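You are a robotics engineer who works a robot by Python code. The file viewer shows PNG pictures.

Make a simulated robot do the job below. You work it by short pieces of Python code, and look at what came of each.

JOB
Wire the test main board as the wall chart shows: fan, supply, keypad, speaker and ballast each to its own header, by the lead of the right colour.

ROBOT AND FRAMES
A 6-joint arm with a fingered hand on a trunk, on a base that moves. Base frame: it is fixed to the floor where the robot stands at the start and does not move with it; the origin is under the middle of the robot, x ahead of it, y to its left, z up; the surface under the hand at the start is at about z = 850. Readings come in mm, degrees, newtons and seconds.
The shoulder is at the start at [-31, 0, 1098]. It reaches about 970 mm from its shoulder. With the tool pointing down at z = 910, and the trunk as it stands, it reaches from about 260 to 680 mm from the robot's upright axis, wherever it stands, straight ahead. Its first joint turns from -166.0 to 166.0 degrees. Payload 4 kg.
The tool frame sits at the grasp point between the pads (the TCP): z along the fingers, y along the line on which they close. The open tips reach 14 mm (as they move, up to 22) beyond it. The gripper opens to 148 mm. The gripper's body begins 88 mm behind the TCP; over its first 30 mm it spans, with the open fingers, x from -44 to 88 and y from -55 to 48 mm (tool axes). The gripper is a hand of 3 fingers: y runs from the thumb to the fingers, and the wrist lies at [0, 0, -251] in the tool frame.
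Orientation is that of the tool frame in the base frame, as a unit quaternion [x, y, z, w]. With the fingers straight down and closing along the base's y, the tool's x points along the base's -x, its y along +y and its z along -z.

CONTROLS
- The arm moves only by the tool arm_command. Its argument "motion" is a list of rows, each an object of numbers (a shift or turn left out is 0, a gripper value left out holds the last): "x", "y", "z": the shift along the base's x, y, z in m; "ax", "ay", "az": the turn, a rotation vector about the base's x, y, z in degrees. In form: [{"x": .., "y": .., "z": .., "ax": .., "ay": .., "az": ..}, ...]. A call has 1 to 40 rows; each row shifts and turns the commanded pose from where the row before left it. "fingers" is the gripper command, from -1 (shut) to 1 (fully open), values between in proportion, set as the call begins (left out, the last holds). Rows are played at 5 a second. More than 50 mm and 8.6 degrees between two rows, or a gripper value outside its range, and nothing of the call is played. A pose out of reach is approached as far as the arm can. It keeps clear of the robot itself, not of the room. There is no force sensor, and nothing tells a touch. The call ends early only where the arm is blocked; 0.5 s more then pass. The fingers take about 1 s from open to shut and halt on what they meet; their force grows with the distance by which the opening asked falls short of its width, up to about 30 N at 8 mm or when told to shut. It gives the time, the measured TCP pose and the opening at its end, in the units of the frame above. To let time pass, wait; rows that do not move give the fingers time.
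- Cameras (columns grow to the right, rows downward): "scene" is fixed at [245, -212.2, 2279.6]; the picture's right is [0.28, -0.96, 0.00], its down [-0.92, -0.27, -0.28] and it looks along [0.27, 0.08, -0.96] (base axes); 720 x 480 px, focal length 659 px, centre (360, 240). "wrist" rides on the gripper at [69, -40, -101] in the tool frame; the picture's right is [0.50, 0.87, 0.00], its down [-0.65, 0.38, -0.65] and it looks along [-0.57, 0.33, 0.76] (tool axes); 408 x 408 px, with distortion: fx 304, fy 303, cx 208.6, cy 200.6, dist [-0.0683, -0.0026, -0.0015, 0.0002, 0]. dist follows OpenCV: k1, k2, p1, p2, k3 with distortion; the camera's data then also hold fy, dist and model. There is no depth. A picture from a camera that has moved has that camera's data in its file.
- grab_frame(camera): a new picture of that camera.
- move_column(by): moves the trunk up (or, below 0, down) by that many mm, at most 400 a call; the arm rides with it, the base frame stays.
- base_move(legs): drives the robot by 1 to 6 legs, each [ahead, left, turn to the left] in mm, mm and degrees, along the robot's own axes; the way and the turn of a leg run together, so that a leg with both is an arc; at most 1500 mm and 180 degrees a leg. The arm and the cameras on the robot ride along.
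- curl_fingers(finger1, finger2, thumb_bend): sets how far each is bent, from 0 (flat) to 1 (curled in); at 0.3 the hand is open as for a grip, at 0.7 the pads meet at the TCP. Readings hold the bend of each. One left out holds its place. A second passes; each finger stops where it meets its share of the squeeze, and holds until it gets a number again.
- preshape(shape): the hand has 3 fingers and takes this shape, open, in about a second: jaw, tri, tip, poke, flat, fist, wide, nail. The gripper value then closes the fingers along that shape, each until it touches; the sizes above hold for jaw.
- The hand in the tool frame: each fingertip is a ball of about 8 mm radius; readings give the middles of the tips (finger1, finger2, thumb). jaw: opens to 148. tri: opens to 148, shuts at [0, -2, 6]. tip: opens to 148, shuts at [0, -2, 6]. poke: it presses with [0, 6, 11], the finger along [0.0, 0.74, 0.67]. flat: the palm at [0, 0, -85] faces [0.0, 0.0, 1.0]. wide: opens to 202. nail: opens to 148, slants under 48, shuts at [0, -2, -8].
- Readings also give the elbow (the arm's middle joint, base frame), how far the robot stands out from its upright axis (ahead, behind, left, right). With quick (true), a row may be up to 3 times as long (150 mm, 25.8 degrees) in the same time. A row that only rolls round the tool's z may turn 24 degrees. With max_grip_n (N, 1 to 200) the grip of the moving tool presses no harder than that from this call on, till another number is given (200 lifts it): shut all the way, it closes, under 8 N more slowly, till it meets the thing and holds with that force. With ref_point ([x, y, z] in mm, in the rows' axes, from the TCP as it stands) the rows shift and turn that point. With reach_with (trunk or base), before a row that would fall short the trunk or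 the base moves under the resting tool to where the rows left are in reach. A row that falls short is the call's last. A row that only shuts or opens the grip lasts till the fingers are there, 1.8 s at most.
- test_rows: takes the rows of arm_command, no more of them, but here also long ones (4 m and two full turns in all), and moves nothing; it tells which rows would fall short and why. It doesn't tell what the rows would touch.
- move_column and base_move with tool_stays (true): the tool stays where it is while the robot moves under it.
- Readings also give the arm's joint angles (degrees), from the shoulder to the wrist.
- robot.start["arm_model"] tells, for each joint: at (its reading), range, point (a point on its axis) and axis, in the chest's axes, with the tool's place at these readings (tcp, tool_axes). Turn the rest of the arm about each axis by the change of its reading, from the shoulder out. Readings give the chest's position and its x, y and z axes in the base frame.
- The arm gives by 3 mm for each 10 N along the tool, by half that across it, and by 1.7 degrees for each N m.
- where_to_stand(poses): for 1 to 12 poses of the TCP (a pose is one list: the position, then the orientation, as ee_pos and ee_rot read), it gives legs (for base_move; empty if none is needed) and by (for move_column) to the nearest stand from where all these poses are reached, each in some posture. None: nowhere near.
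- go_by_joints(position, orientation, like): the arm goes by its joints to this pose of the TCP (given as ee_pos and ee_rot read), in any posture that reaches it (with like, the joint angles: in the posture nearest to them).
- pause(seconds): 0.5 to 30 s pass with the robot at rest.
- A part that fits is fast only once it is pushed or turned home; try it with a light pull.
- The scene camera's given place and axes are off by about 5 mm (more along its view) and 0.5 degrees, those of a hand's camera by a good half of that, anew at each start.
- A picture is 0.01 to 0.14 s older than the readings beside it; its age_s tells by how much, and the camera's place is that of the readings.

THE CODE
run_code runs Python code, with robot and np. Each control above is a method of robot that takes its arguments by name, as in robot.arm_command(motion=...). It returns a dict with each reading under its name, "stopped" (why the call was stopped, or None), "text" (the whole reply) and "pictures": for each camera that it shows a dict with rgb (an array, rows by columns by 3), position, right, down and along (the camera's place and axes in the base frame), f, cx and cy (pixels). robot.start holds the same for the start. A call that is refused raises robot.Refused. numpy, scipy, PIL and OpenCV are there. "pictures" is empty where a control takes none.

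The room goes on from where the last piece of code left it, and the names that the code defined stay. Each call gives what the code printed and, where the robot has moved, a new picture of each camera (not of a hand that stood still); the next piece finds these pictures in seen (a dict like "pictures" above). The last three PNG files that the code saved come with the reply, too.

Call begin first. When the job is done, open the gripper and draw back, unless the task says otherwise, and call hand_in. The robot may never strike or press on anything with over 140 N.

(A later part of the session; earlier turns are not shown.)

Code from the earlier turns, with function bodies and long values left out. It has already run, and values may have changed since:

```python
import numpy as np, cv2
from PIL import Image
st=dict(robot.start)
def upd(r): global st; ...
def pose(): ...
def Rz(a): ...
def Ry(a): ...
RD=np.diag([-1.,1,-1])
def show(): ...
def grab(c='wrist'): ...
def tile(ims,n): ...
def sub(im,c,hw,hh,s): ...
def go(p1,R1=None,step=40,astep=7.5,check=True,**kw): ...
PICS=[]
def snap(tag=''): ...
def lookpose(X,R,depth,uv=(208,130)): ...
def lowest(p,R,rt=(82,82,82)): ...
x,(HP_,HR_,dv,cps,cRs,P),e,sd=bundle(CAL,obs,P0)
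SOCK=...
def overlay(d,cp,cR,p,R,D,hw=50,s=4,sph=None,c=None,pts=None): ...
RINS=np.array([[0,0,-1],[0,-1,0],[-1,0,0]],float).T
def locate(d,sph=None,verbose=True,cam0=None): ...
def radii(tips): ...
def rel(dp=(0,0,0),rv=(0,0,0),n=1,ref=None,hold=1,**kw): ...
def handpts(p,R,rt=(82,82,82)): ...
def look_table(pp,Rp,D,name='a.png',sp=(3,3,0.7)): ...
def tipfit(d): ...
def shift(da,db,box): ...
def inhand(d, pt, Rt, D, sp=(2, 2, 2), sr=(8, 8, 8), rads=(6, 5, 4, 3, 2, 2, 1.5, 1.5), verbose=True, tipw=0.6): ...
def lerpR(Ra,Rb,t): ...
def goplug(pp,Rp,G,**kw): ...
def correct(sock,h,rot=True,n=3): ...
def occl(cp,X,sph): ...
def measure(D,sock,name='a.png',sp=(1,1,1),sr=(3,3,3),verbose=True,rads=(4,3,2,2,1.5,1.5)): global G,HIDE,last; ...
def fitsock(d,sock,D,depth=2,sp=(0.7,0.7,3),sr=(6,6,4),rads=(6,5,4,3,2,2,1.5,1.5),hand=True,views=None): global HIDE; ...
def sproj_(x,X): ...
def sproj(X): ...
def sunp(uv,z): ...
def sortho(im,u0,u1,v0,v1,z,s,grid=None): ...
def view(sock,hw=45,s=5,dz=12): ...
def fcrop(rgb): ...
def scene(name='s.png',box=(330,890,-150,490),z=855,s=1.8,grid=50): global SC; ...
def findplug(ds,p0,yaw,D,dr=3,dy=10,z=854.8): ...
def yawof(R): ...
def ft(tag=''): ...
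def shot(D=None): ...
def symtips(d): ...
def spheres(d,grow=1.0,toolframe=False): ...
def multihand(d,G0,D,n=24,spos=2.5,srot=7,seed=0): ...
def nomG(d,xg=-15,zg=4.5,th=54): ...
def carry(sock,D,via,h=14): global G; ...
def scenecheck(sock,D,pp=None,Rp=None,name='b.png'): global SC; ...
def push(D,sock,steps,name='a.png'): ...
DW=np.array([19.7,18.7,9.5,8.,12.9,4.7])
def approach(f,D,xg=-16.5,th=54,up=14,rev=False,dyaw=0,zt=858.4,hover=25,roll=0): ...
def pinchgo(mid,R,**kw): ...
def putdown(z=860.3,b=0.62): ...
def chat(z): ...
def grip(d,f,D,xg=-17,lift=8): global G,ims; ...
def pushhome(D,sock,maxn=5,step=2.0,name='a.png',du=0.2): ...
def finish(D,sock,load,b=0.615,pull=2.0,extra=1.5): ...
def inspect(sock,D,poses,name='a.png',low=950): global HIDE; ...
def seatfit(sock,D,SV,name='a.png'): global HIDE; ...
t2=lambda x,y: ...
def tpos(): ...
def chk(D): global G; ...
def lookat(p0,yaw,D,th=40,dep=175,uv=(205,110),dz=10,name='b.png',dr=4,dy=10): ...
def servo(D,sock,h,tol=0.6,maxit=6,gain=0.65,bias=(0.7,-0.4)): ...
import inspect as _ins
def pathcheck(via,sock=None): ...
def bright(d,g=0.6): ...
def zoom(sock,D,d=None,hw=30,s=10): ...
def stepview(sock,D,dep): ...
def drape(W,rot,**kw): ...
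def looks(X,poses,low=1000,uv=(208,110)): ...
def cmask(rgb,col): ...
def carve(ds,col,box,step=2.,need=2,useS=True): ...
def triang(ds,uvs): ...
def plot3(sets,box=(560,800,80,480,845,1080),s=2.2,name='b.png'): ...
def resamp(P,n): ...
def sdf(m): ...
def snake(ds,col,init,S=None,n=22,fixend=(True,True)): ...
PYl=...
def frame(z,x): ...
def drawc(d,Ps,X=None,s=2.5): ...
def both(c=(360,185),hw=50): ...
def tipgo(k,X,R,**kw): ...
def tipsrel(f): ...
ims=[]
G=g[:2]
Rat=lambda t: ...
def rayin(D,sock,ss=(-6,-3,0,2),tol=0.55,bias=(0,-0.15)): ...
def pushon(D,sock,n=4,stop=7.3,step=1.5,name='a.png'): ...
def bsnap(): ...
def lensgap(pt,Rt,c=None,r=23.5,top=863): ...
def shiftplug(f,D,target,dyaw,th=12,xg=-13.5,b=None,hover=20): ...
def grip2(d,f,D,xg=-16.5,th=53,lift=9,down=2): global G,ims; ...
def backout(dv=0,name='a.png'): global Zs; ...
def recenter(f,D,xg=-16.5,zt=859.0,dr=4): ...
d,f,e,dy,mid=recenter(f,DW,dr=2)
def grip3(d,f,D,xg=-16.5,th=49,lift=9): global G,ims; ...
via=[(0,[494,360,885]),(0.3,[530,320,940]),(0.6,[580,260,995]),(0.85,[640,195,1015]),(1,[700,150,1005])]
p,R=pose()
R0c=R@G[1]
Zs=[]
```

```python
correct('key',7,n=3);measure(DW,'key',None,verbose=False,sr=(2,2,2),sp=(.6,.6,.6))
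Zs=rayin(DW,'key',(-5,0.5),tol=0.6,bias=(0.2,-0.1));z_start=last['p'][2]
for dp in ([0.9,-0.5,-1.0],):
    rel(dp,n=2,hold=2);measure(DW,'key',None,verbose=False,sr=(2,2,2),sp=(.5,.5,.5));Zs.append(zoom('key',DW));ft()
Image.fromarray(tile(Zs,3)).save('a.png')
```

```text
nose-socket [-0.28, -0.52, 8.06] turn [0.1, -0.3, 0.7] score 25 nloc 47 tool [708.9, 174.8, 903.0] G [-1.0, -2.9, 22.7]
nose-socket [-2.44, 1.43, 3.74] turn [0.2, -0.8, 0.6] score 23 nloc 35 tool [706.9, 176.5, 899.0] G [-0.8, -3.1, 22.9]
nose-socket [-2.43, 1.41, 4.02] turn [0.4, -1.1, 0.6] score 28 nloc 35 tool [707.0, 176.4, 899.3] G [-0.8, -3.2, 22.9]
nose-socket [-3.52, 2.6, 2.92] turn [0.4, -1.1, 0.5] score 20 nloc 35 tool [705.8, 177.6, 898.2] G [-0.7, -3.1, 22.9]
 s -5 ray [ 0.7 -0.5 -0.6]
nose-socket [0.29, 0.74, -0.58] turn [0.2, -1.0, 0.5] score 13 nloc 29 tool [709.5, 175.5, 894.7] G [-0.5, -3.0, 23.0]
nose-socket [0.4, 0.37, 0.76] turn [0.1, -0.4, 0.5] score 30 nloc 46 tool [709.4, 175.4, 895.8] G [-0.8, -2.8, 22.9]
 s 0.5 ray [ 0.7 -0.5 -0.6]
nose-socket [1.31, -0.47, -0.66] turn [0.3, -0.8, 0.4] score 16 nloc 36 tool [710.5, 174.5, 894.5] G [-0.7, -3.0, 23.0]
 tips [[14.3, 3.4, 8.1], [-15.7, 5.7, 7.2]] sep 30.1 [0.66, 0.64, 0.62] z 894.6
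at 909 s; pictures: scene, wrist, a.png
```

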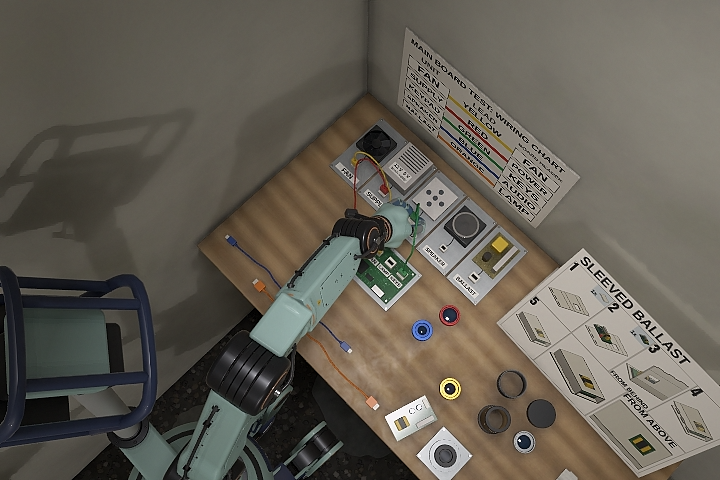

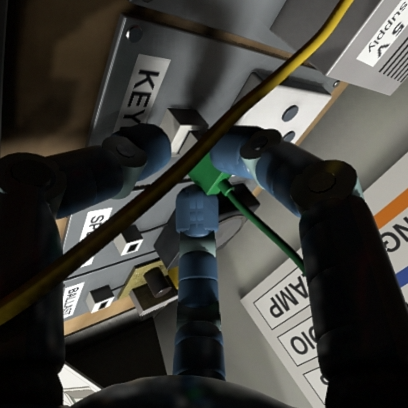

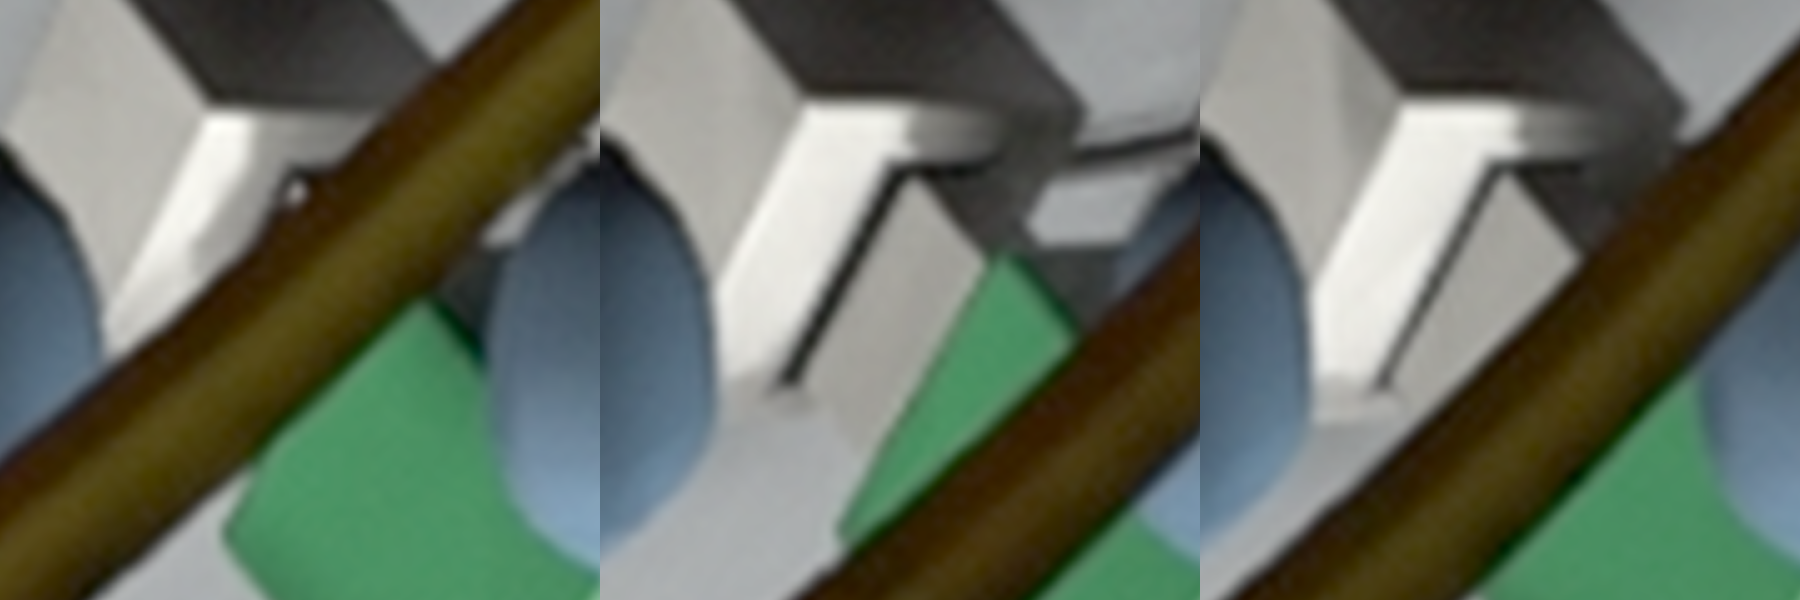

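```python
OCC=['y']
def occmask(d):
    h=cv2.cvtColor(cv2.GaussianBlur(d['rgb'],(3,3),0),cv2.COLOR_RGB2HSV).astype(int);H,S_=h[...,0],h[...,1];m=np.zeros(H.shape,bool)
    for c in OCC:
        m|={'y':(H>12)&(H<35)&(S_>165),'g':(H>55)&(H<85)&(S_>130),'r':((H<5)|(H>172))&(S_>150),'b':(H>110)&(H<128)&(S_>170),'o':(H>5)&(H<15)&(S_>180)}[c]
    m=cv2.morphologyEx(m.astype(np.uint8),cv2.MORPH_OPEN,np.ones((3,3)))
    return cv2.dilate(m,np.ones((7,7)))>0
src=_ins.getsource(measure).replace("HIDE=lambda X:(p+X@R.T)[:,2]<SOCK[sock][2]+1.2","om=occmask(d)\n    def HIDE(X):\n        uv=np.clip(np.round(pj(HP_,HR_,X)).astype(int),0,407);return ((p+X@R.T)[:,2]<SOCK[sock][2]+1.2)|om[uv[:,1],uv[:,0]]")
exec(src)
Zs=[]
for dp in ([0.4,-0.1,-1.5],[0.3,0,-1.5],[0.3,0,-1.5]):
    rel(dp,n=2,hold=2);measure(DW,'key',None,verbose=False,sr=(1.5,1.5,1.5),sp=(.5,.5,.5));Zs.append(zoom('key',DW));ft()
Image.fromarray(tile(Zs,3)).save('a.png')
```

```text
nose-socket [1.71, -0.79, -1.47] turn [0.1, -1.2, 0.5] score 9 nloc 36 tool [711.0, 174.3, 893.6] G [-0.8, -3.0, 22.8]
 tips [[14.3, 3.4, 8.1], [-15.7, 5.7, 7.2]] sep 30.1 [0.66, 0.64, 0.62] z 894.8
nose-socket [1.78, -0.3, -2.27] turn [-0.1, -2.0, 0.7] score 10 nloc 31 tool [711.0, 174.7, 892.7] G [-0.8, -2.8, 22.8]
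 tips [[14.3, 3.4, 8.1], [-16.1, 6.6, 8.3]] sep 30.6 [0.66, 0.64, 0.62] z 893.3
nose-socket [2.24, -0.39, -2.64] turn [-0.1, -3.1, 1.0] score 9 nloc 29 tool [711.7, 174.8, 891.9] G [-1.0, -2.7, 22.5]
 tips [[14.0, 4.2, 7.9], [-15.8, 6.2, 8.8]] sep 29.9 [0.66, 0.64, 0.62] z 891.6
at 912 s; pictures: scene, wrist, a.png
```

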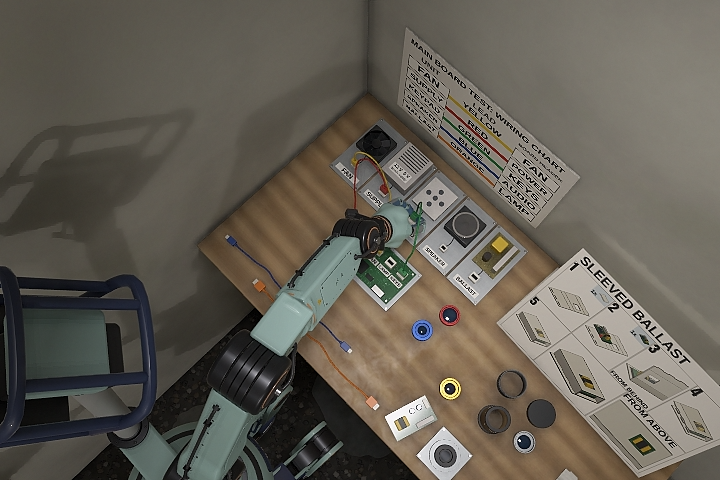

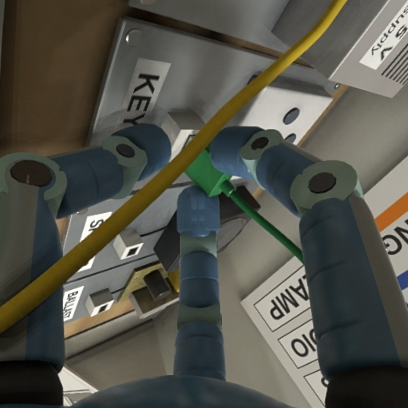

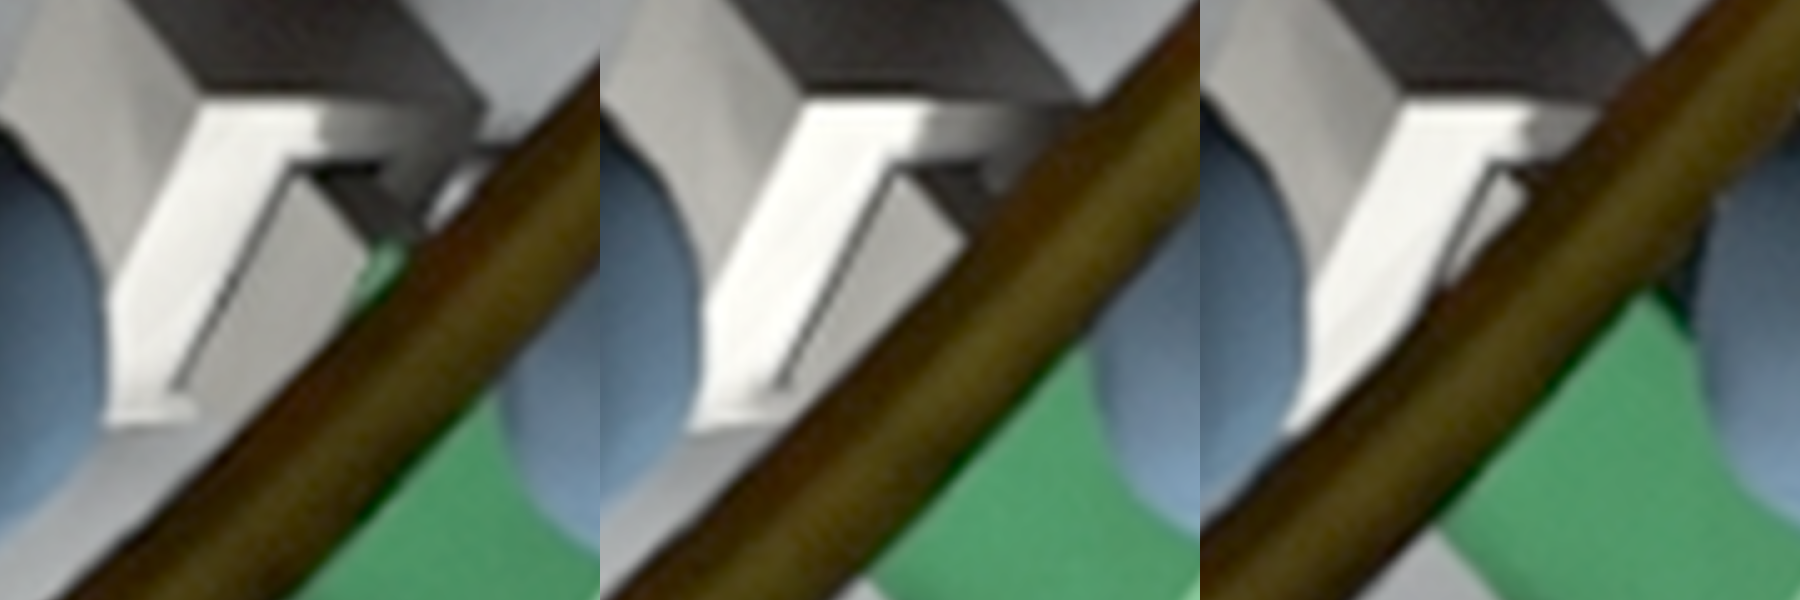

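```python
exec(_ins.getsource(pushon).replace("last['score']<8","last['score']<3"))
tot=5.5+pushon(DW,'key',4,stop=7.0);print(tot,z_start-last['p'][2])
```

```text
nose-socket [1.87, -0.58, -3.26] turn [-1.1, -4.0, 0.9] score 8 nloc 32 tool [711.4, 174.6, 891.3] G [-1.1, -2.5, 22.5]
    tips [[12.5, 5.1, 8.2], [-15.8, 6.2, 8.8]] sep 28.3 [0.66, 0.64, 0.62] z 891.5
nose-socket [1.58, -0.5, -3.55] turn [-1.3, -4.4, 0.7] score 9 nloc 34 tool [711.0, 174.7, 890.8] G [-1.2, -2.3, 22.5]
    tips [[12.5, 5.1, 8.2], [-15.8, 6.2, 8.8]] sep 28.3 [0.66, 0.64, 0.62] z 891.0
nose-socket [1.06, -0.54, -4.15] turn [-1.4, -1.8, 0.3] score 14 nloc 39 tool [709.3, 174.8, 889.5] G [-1.3, -1.2, 22.4]
    tips [[12.5, 5.1, 8.2], [-15.8, 6.5, 8.4]] sep 28.3 [0.66, 0.64, 0.62] z 889.4
nose-socket [1.97, -0.46, -4.54] turn [-1.2, -1.9, 0.1] score 21 nloc 37 tool [710.0, 174.9, 889.1] G [-1.2, -1.1, 22.5]
    tips [[12.5, 5.1, 8.2], [-15.8, 6.5, 8.4]] sep 28.3 [0.66, 0.64, 0.62] z 889.9
11.5 6.741924869831109
at 916 s; pictures: scene, wrist, a.png
```

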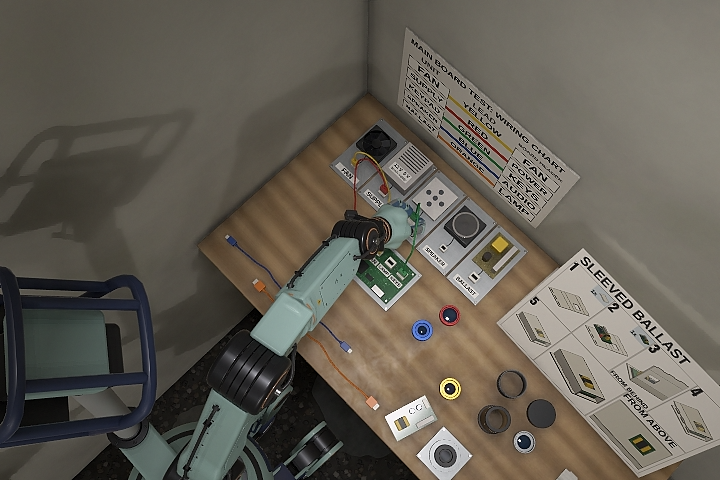

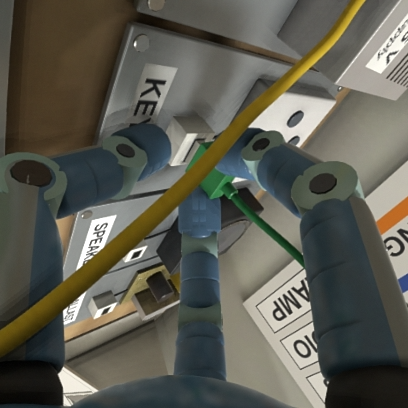

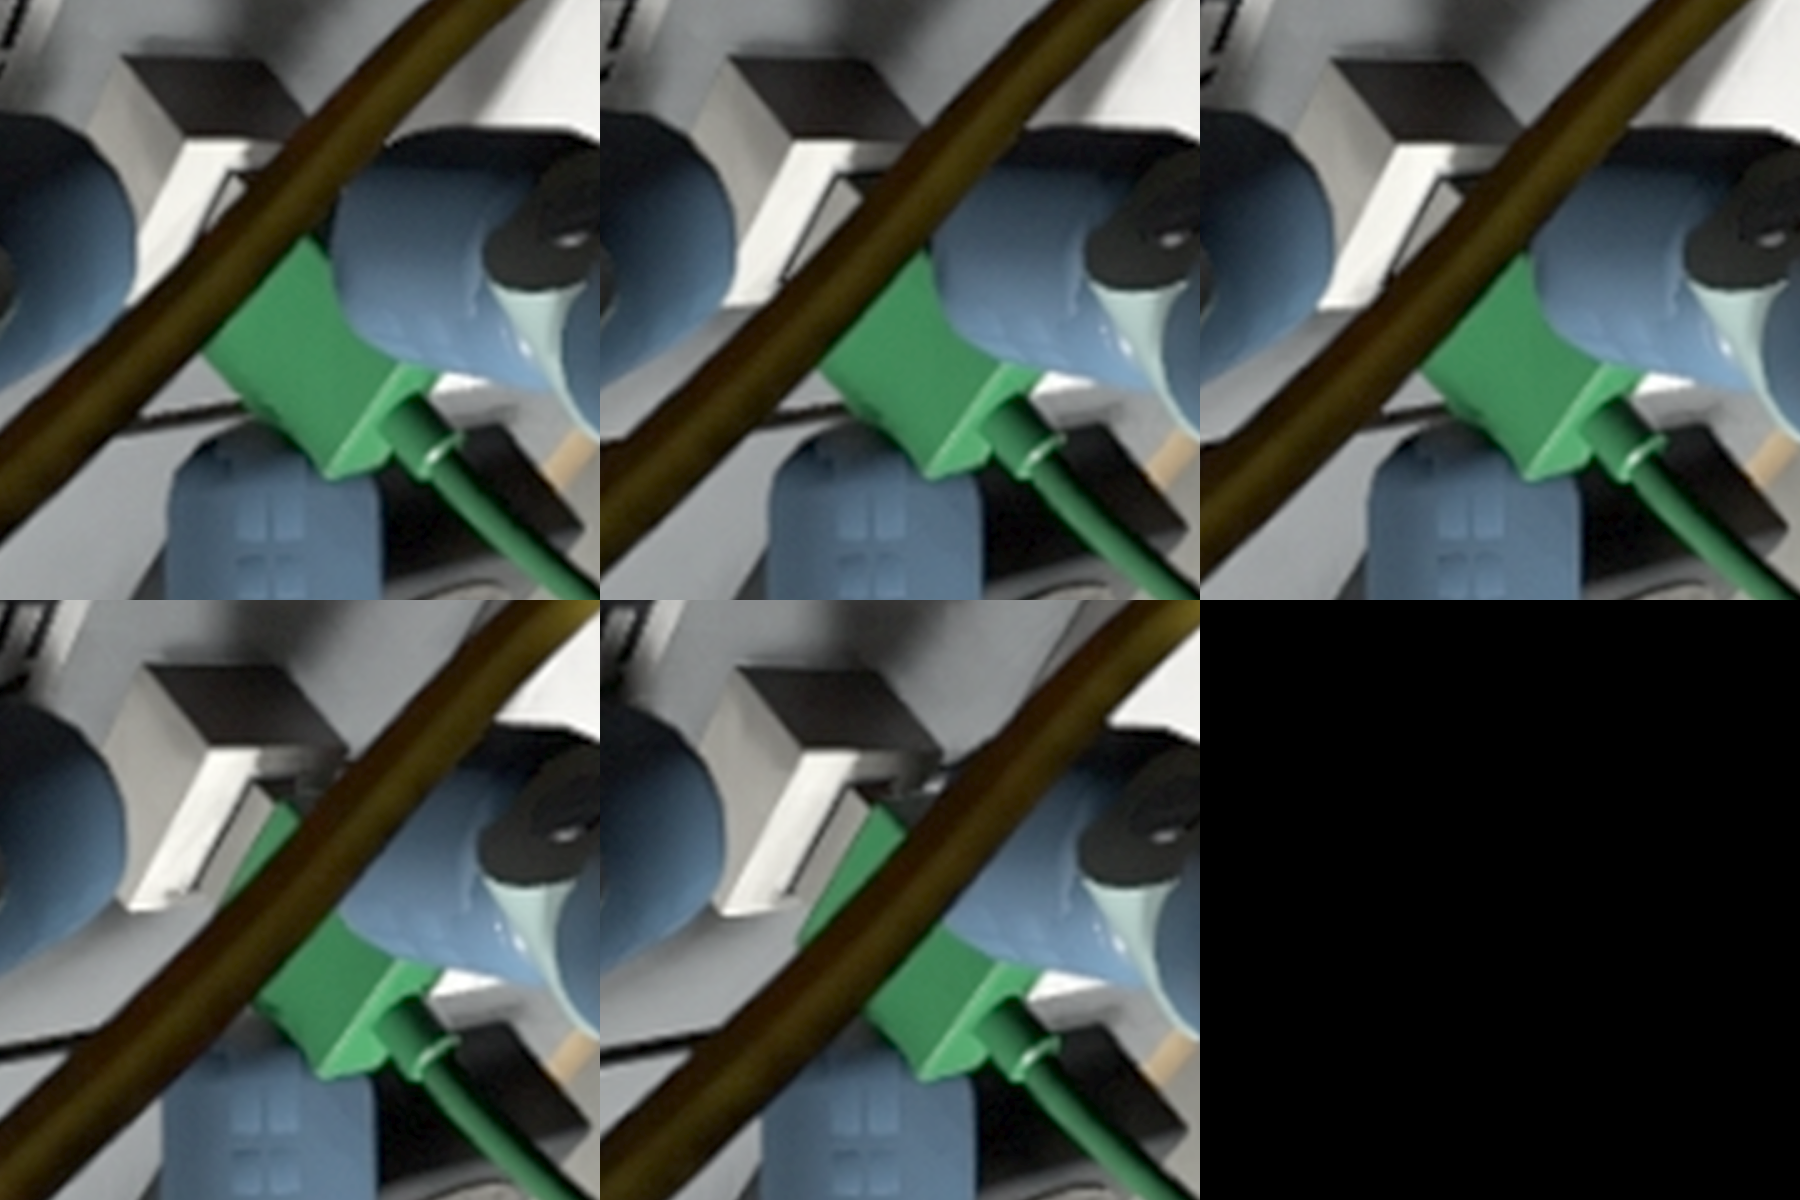

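```python
tot+=pushon(DW,'key',3,stop=7.0);print(tot,z_start-last['p'][2])
```

```text
nose-socket [1.61, -0.45, -4.69] turn [-1.1, -1.2, 0.4] score 21 nloc 36 tool [709.2, 174.9, 888.4] G [-1.2, -0.5, 22.3]
    tips [[13.0, 5.8, 7.9], [-15.8, 6.5, 8.4]] sep 28.8 [0.66, 0.64, 0.62] z 888.0
nose-socket [0.82, -0.25, -8.41] turn [-0.5, 0.1, -0.4] score 15 nloc 49 tool [708.4, 175.3, 884.6] G [-1.2, -0.6, 22.2]
    tips [[13.0, 5.8, 7.9], [-15.8, 6.5, 8.4]] sep 28.8 [0.66, 0.64, 0.62] z 883.8
14.5 11.193339711067665
at 917 s; pictures: scene, wrist, a.png
```

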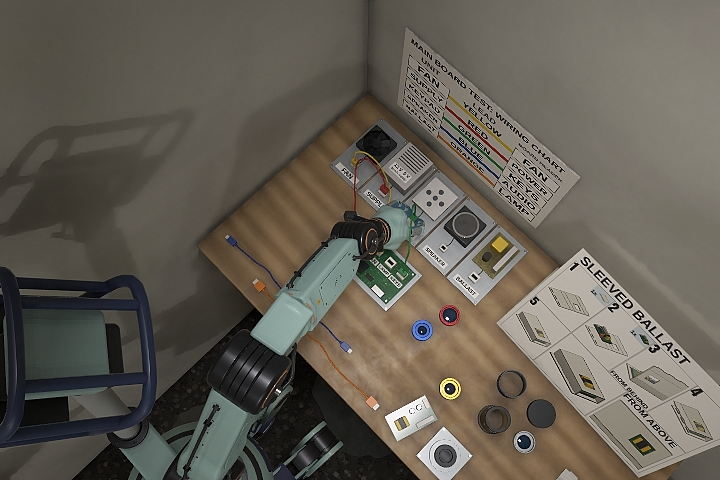

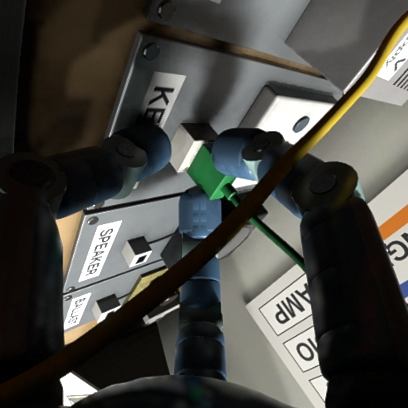

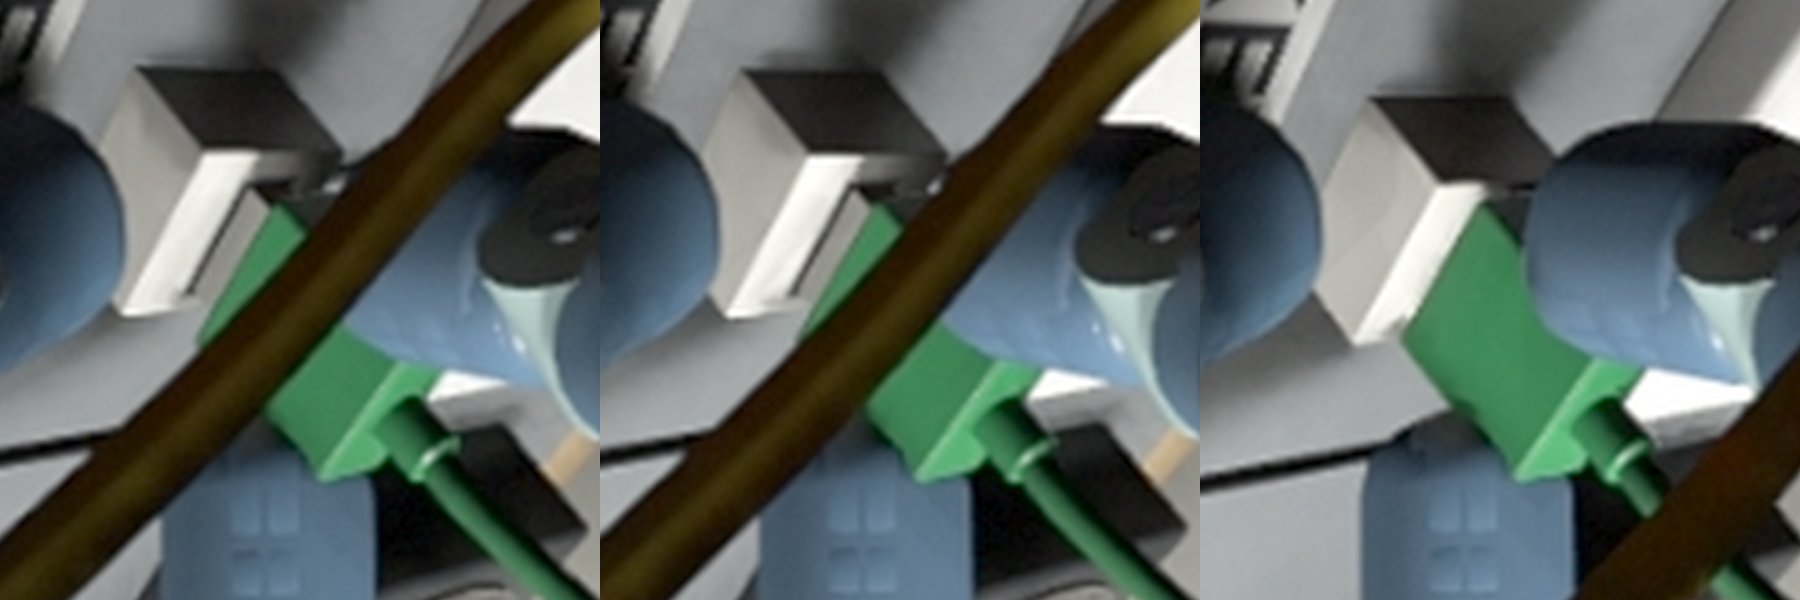

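```python
f=finish(DW,'key',3.3,b=0.605,pull=1.5,extra=1.0);S=grab('scene')['rgb'];Image.fromarray(sub(S,(390,230),50,50,9)).save('b.png')
```

```text
nose-socket [0.73, -0.21, -8.39] turn [-0.5, 0.0, -1.2] score 15 nloc 53 tool [708.6, 175.3, 884.3] G [-1.2, -0.6, 21.8]
nose-socket [0.59, -0.03, -7.99] turn [-0.4, 0.6, -1.6] score 15 nloc 48 tool [709.4, 175.3, 886.2] G [-1.2, -2.2, 22.3]
open tips [[22.8, 13.0, 6.2], [-22.7, 13.1, 7.1]] sep 45.5 [0.6, 0.6, 0.62] z 884.2
tool [710.1, 176.0, 884.1] tips [[22.8, 13.0, 6.2], [-22.7, 13.1, 7.1]] [0.6, 0.6, 0.62]
fit: n 61 score 45.3 med 0.2 sd [0.31, 0.28, 0.29, 0.74, 1.0, 0.9]
key nose-socket [0.08, -0.12, -7.88] lean [-0.6, -0.1, 1.1] tips [[-20.2, -23.9, -5.2], [-18.9, 21.4, -1.6], [3.4, -4.3, 25.3]]
at 921 s; pictures: scene, wrist, a.png, b.png
```

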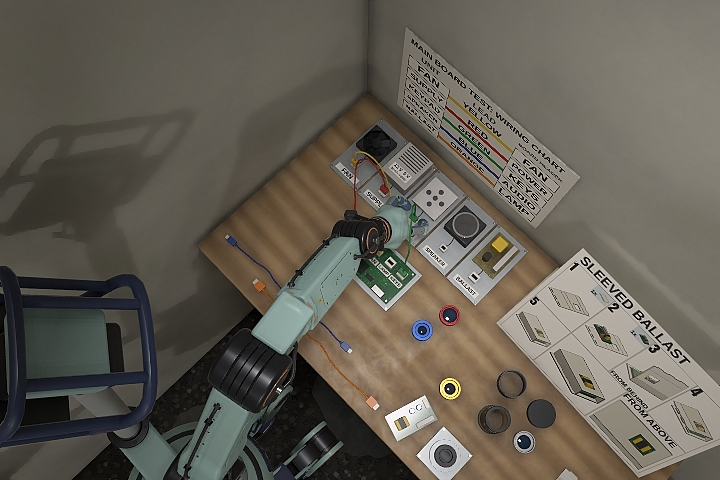

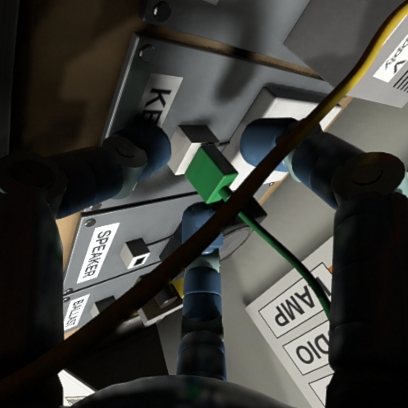

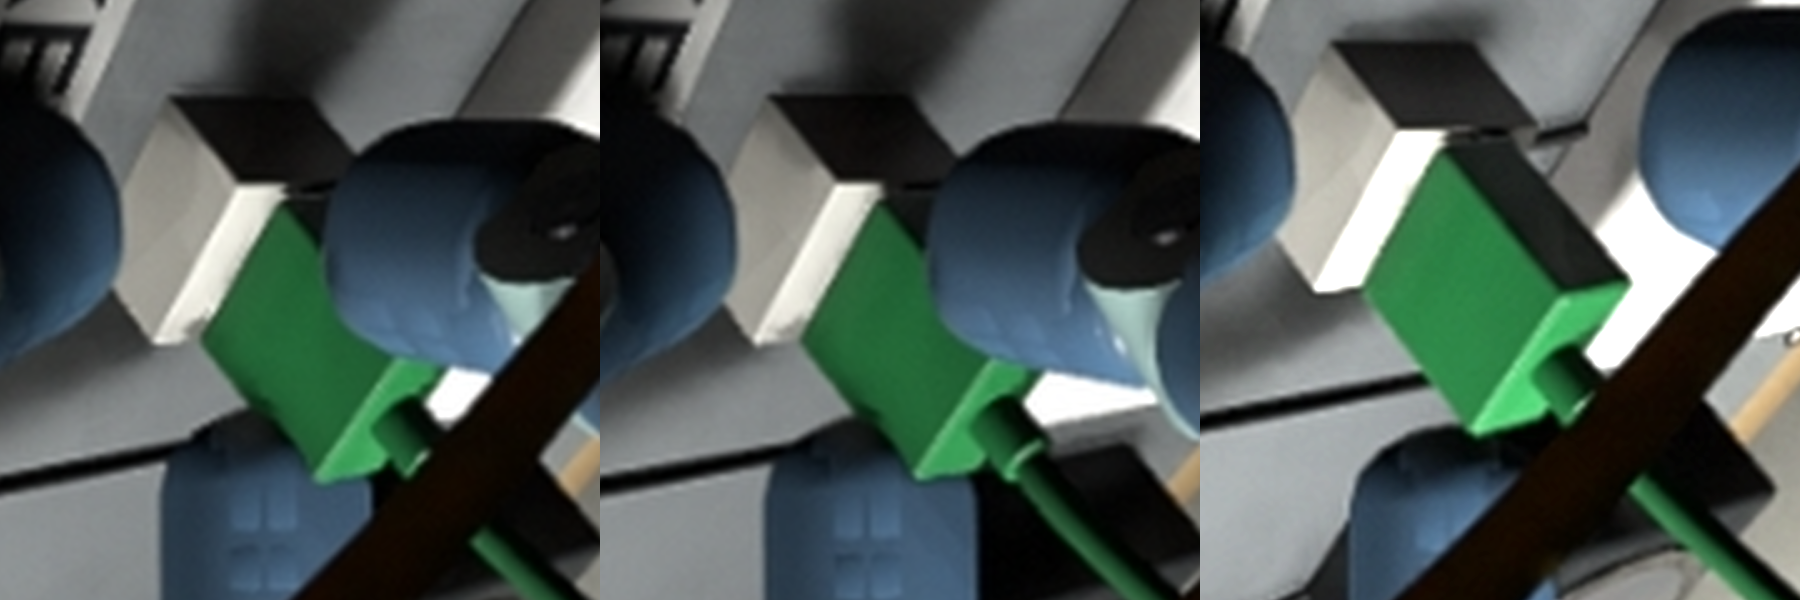

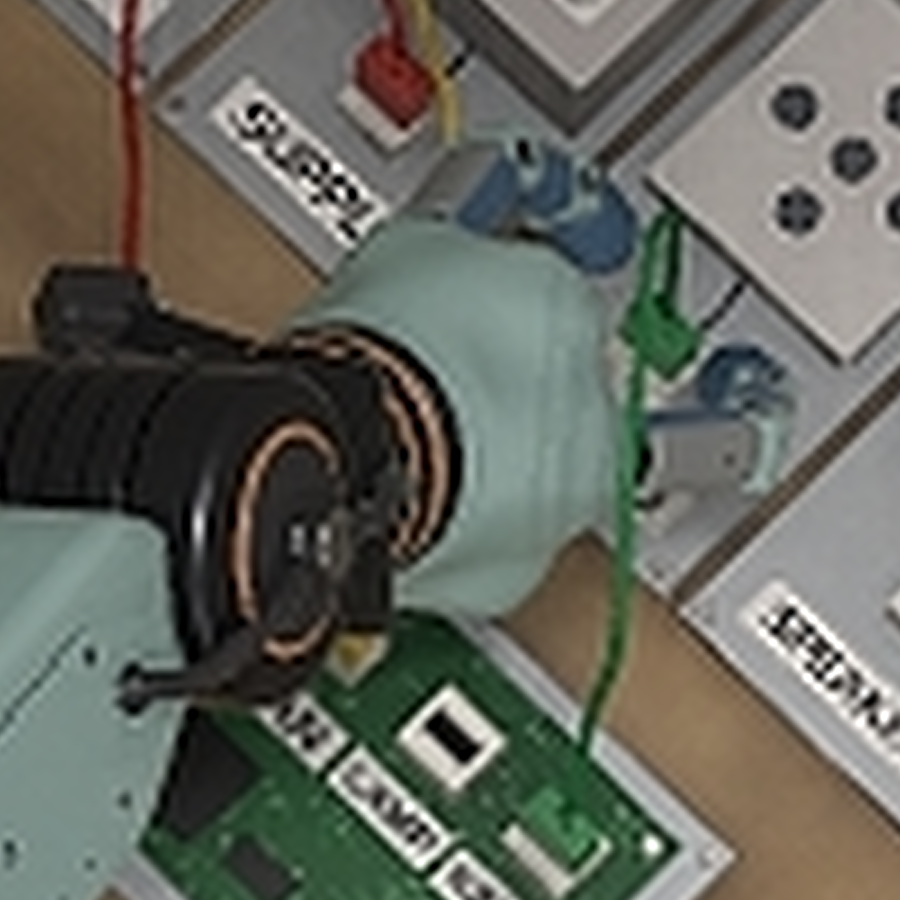

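```python
Zs=[];Ss=[]
def both(c=(390,230),hw=50):
    bsnap();Ss.append(cv2.resize(sub(grab('scene')['rgb'],c,hw,hw,4),(408,408)))
rel([-7,0,14],n=3);rel([-13,3,14],n=3);both()
upd(robot.arm_command(motion=[{}]*4,fingers=-0.93,max_grip_n=5));ft()
rel([-12,14,8],n=3);both()
rel([-18,16,8],n=4);both()
Image.fromarray(tile(Zs+Ss,3)).save('a.png')
```

```text
tips [[8.9, 4.6, 6.1], [-9.2, 5.5, 6.3]] sep 18.1 [0.69, 0.69, 0.69] z 911.6
at 927 s; pictures: scene, wrist, a.png
```

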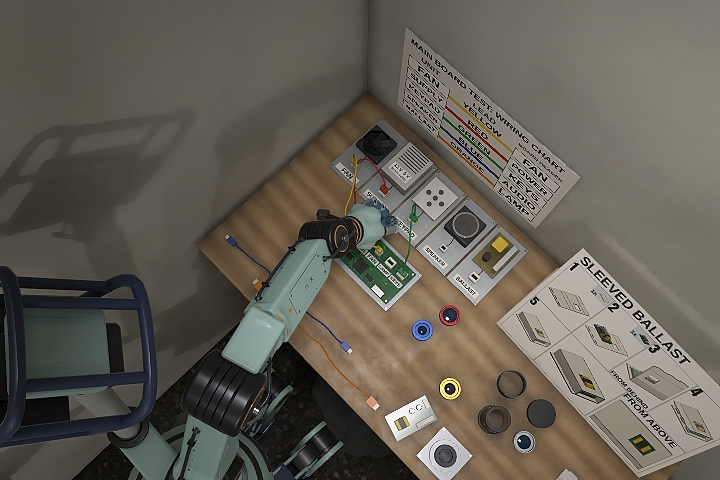

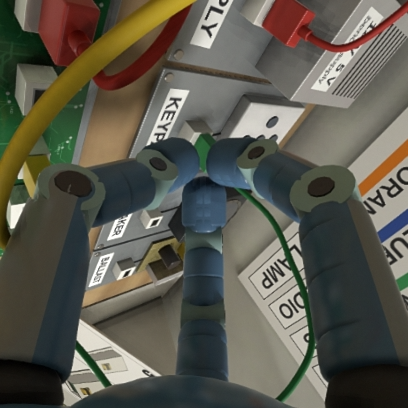

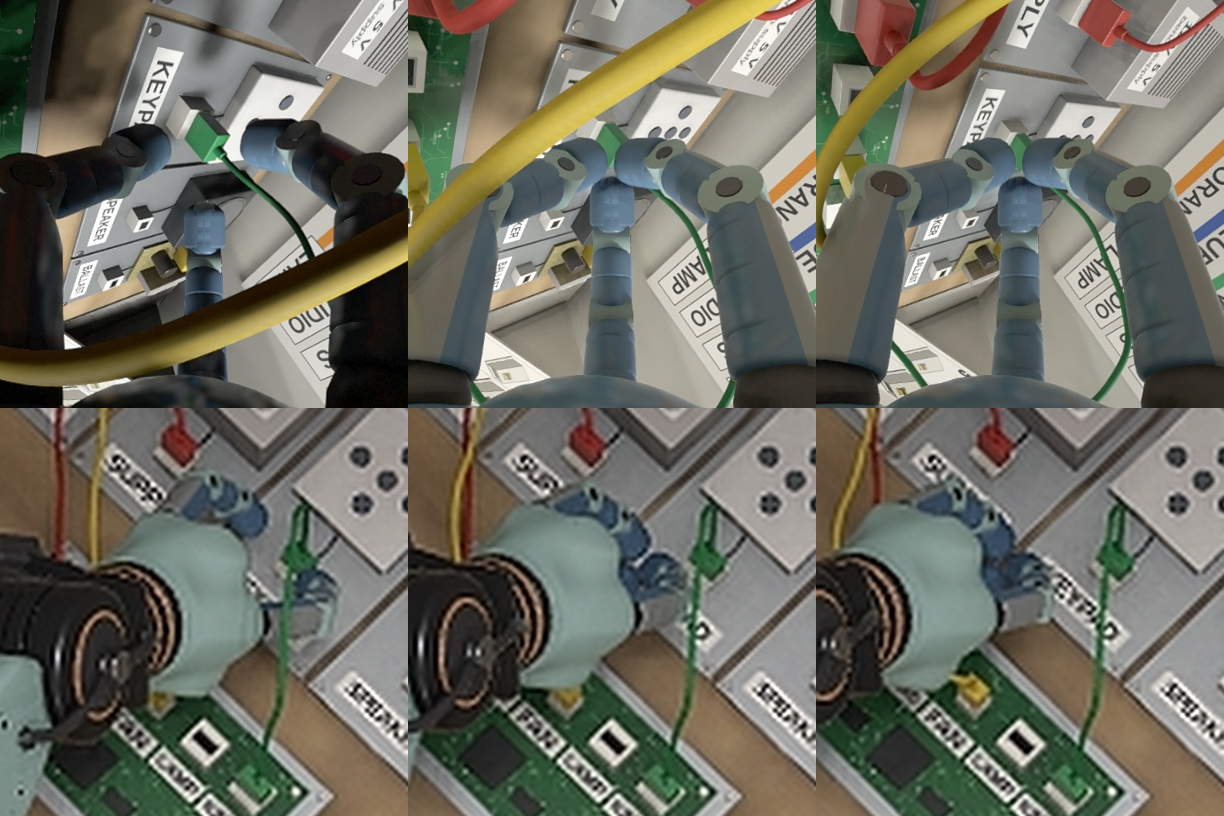

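```python
Zs=[];Ss=[]
rel([6,0,25],n=4);both((380,225))
rel([0,0,30],n=4);both((380,225))
rel([-10,0,50],n=4);both((380,225))
Image.fromarray(tile(Zs+Ss,3)).save('a.png')
upd(robot.arm_command(motion=[{}]*3,fingers=-0.2,max_grip_n=200));show()
```

```text
pos [ 653.6  207.8 1034.3] x [0.073, 0.997, 0.005] y [0.777, -0.06, 0.626] z [0.625, -0.042, -0.779] w 59.1 bend [0.54, 0.54, 0.54]
  q [-19.2, 2.8, 0.0, 91.2, -27.5, 40.1, 37.7] out [616.0, 317.0, 357.0, 260.0] elbow [ 175.1  104.3 1291.4]
at 932 s; pictures: scene, wrist, a.png
```

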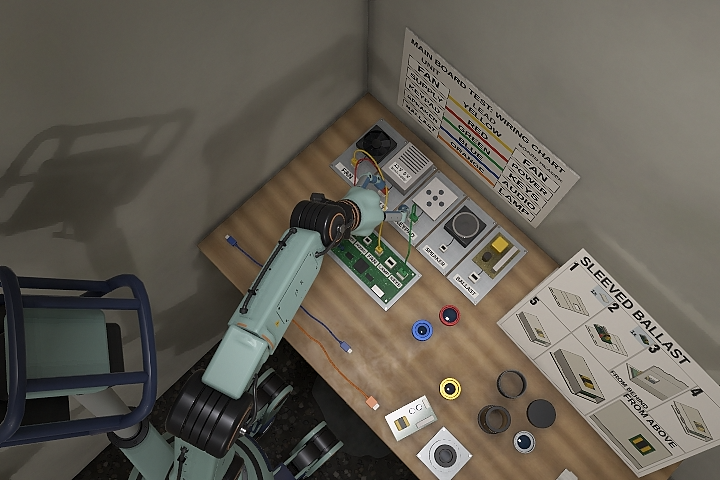

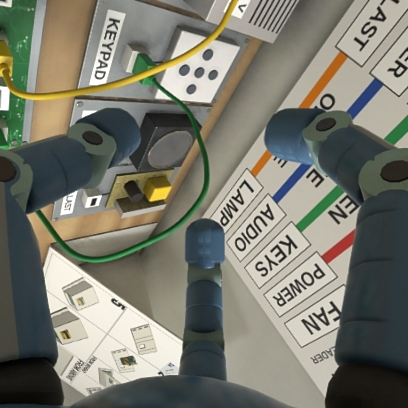

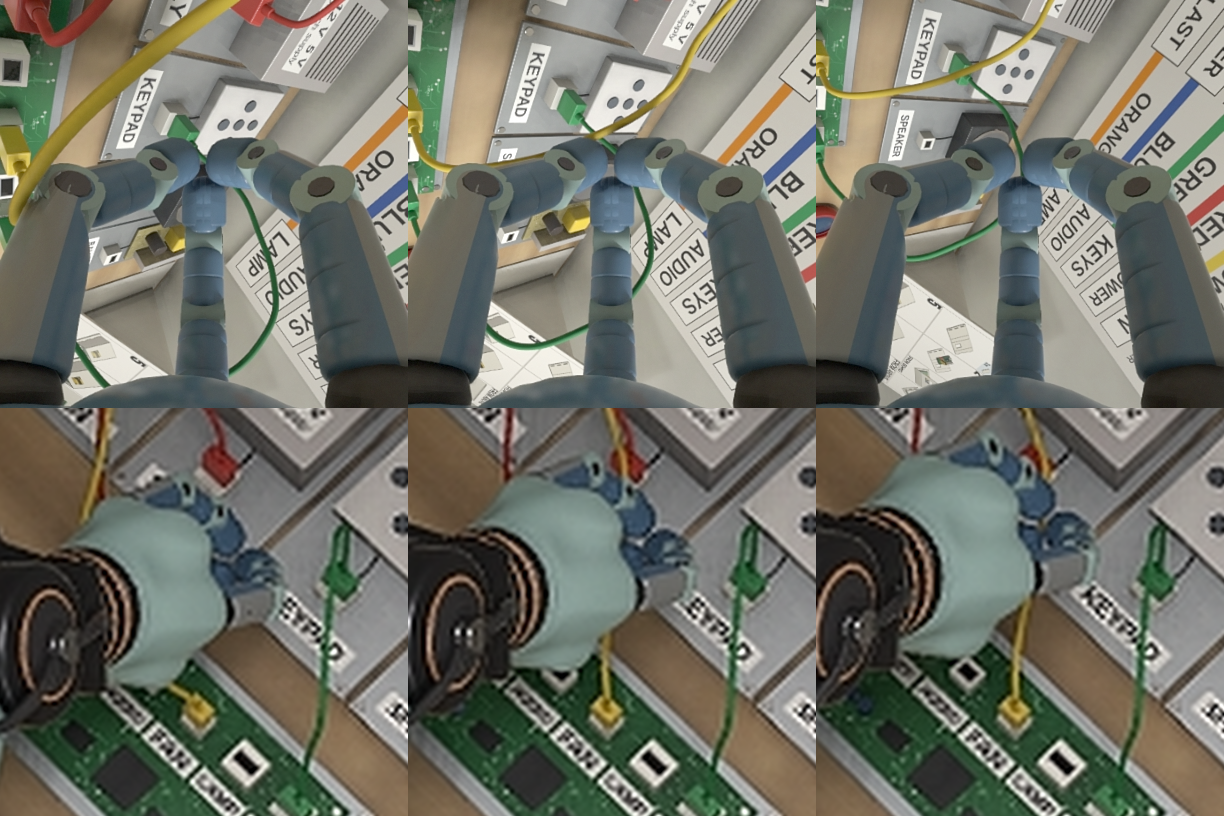

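```python
rel([-110,0,20],n=4)
def viewposes(X,poses,uv=(208,100)):
    SV=[]
    for yaw,ty,dep in poses:
        R=Ry(ty)@Rz(yaw)@RD;p=lookpose(X,R,dep,uv);print(p.round(),np.round(lowest(p,R,(60,60,60))))
        go(p,R);d=snap();locate(d,spheres(d,2),False);SV.append(d)
    return SV
SV=viewposes([660,170,920],[(-75,-25,330),(-30,-25,330),(10,-30,330)])
go([450,-60,1080],Ry(-20)@Rz(-60)@RD);scene('b.png')
Image.fromarray(tile([cv2.resize(q['rgb'][:230],None,fx=2.2,fy=2.2,interpolation=cv2.INTER_CUBIC) for q in SV],2)).save('a.png')
```

```text
[ 534.  209. 1104.] [1066.  285.  583.]
[ 519.  172. 1096.] [1070.  240.  585.]
[ 514.  137. 1089.] [1048.  202.  565.]
Traceback (most recent call last):
  File "code192", line 9, in <module>
    go([450,-60,1080],Ry(-20)@Rz(-60)@RD);scene('b.png')
    ~~^^^^^^^^^^^^^^^^^^^^^^^^^^^^^^^^^^^
  File "code10", line 9, in go
    if 'every row is in reach' not in t: raise RuntimeError(t)
                                         ^^^^^^^^^^^^^^^^^^^^^
RuntimeError: would fall short: row 9, 10 (row 9: the arm would meet the robot's body; short by 15.0 mm and 5.0 degrees; the last pose is in reach with the trunk moved by 50.0 mm; with reach_with the robot looks for a place from which the rows are in reach)
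fingertips at the last pose, as now bent (base frame): [[385.0, -240.0, 1076.0], [384.0, -303.0, 1087.0], [330.0, -274.0, 1064.0]]
at 938 s; pictures: scene, wrist
```

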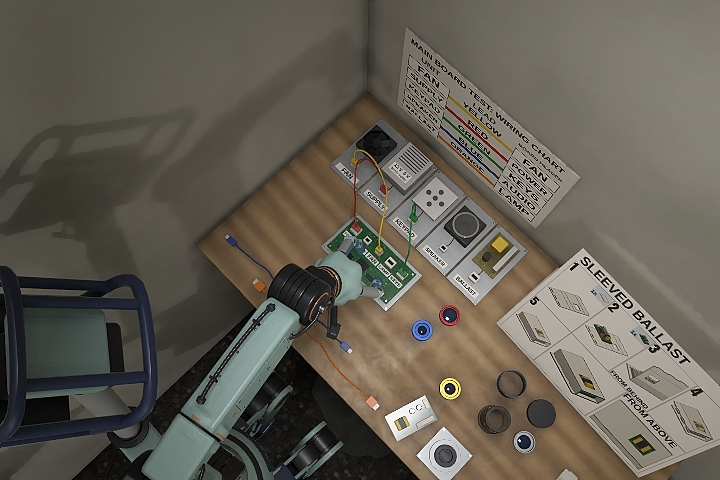

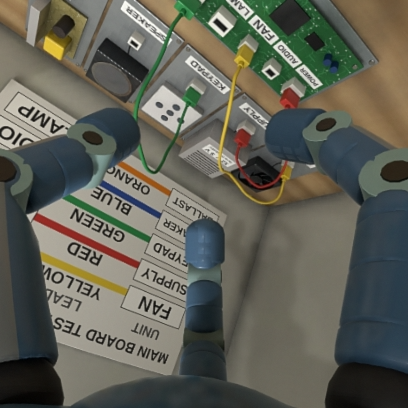

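```python
scene('b.png')
PG=snake(SV,'g',[(611,101,903),(613,103,950),(635,115,1000),(670,138,1015),(705,160,985),(720,172,930),(721,173,893)],None)
PYl=snake(SV,'y',PYl,SC)
print(PG.round().tolist());print(PYl.round().tolist())
Image.fromarray(tile([drawc(q,(PG,PYl),s=2.2)[:520] for q in SV],2)).save('a.png')
```

```text
g len 320.0
y len 318.0
[[611.0, 101.0, 903.0], [613.0, 100.0, 917.0], [615.0, 102.0, 932.0], [617.0, 104.0, 946.0], [619.0, 106.0, 960.0], [621.0, 107.0, 974.0], [624.0, 108.0, 988.0], [630.0, 111.0, 1001.0], [639.0, 118.0, 1010.0], [650.0, 127.0, 1015.0], [662.0, 137.0, 1018.0], [675.0, 147.0, 1019.0], [687.0, 156.0, 1017.0], [698.0, 165.0, 1011.0], [707.0, 171.0, 999.0], [713.0, 174.0, 985.0], [718.0, 175.0, 970.0], [722.0, 177.0, 955.0], [723.0, 178.0, 939.0], [722.0, 176.0, 923.0], [721.0, 175.0, 908.0], [721.0, 173.0, 893.0]]
[[611.0, 174.0, 903.0], [611.0, 175.0, 918.0], [614.0, 179.0, 931.0], [623.0, 185.0, 942.0], [632.0, 192.0, 951.0], [642.0, 201.0, 957.0], [653.0, 209.0, 960.0], [666.0, 216.0, 961.0], [679.0, 225.0, 962.0], [691.0, 233.0, 959.0], [701.0, 243.0, 955.0], [709.0, 255.0, 950.0], [716.0, 268.0, 947.0], [723.0, 282.0, 944.0], [730.0, 295.0, 943.0], [736.0, 310.0, 942.0], [739.0, 325.0, 941.0], [740.0, 340.0, 938.0], [737.0, 354.0, 933.0], [732.0, 364.0, 922.0], [726.0, 365.0, 908.0], [721.0, 362.0, 893.0]]
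at 938 s; pictures: b.png, a.png
```

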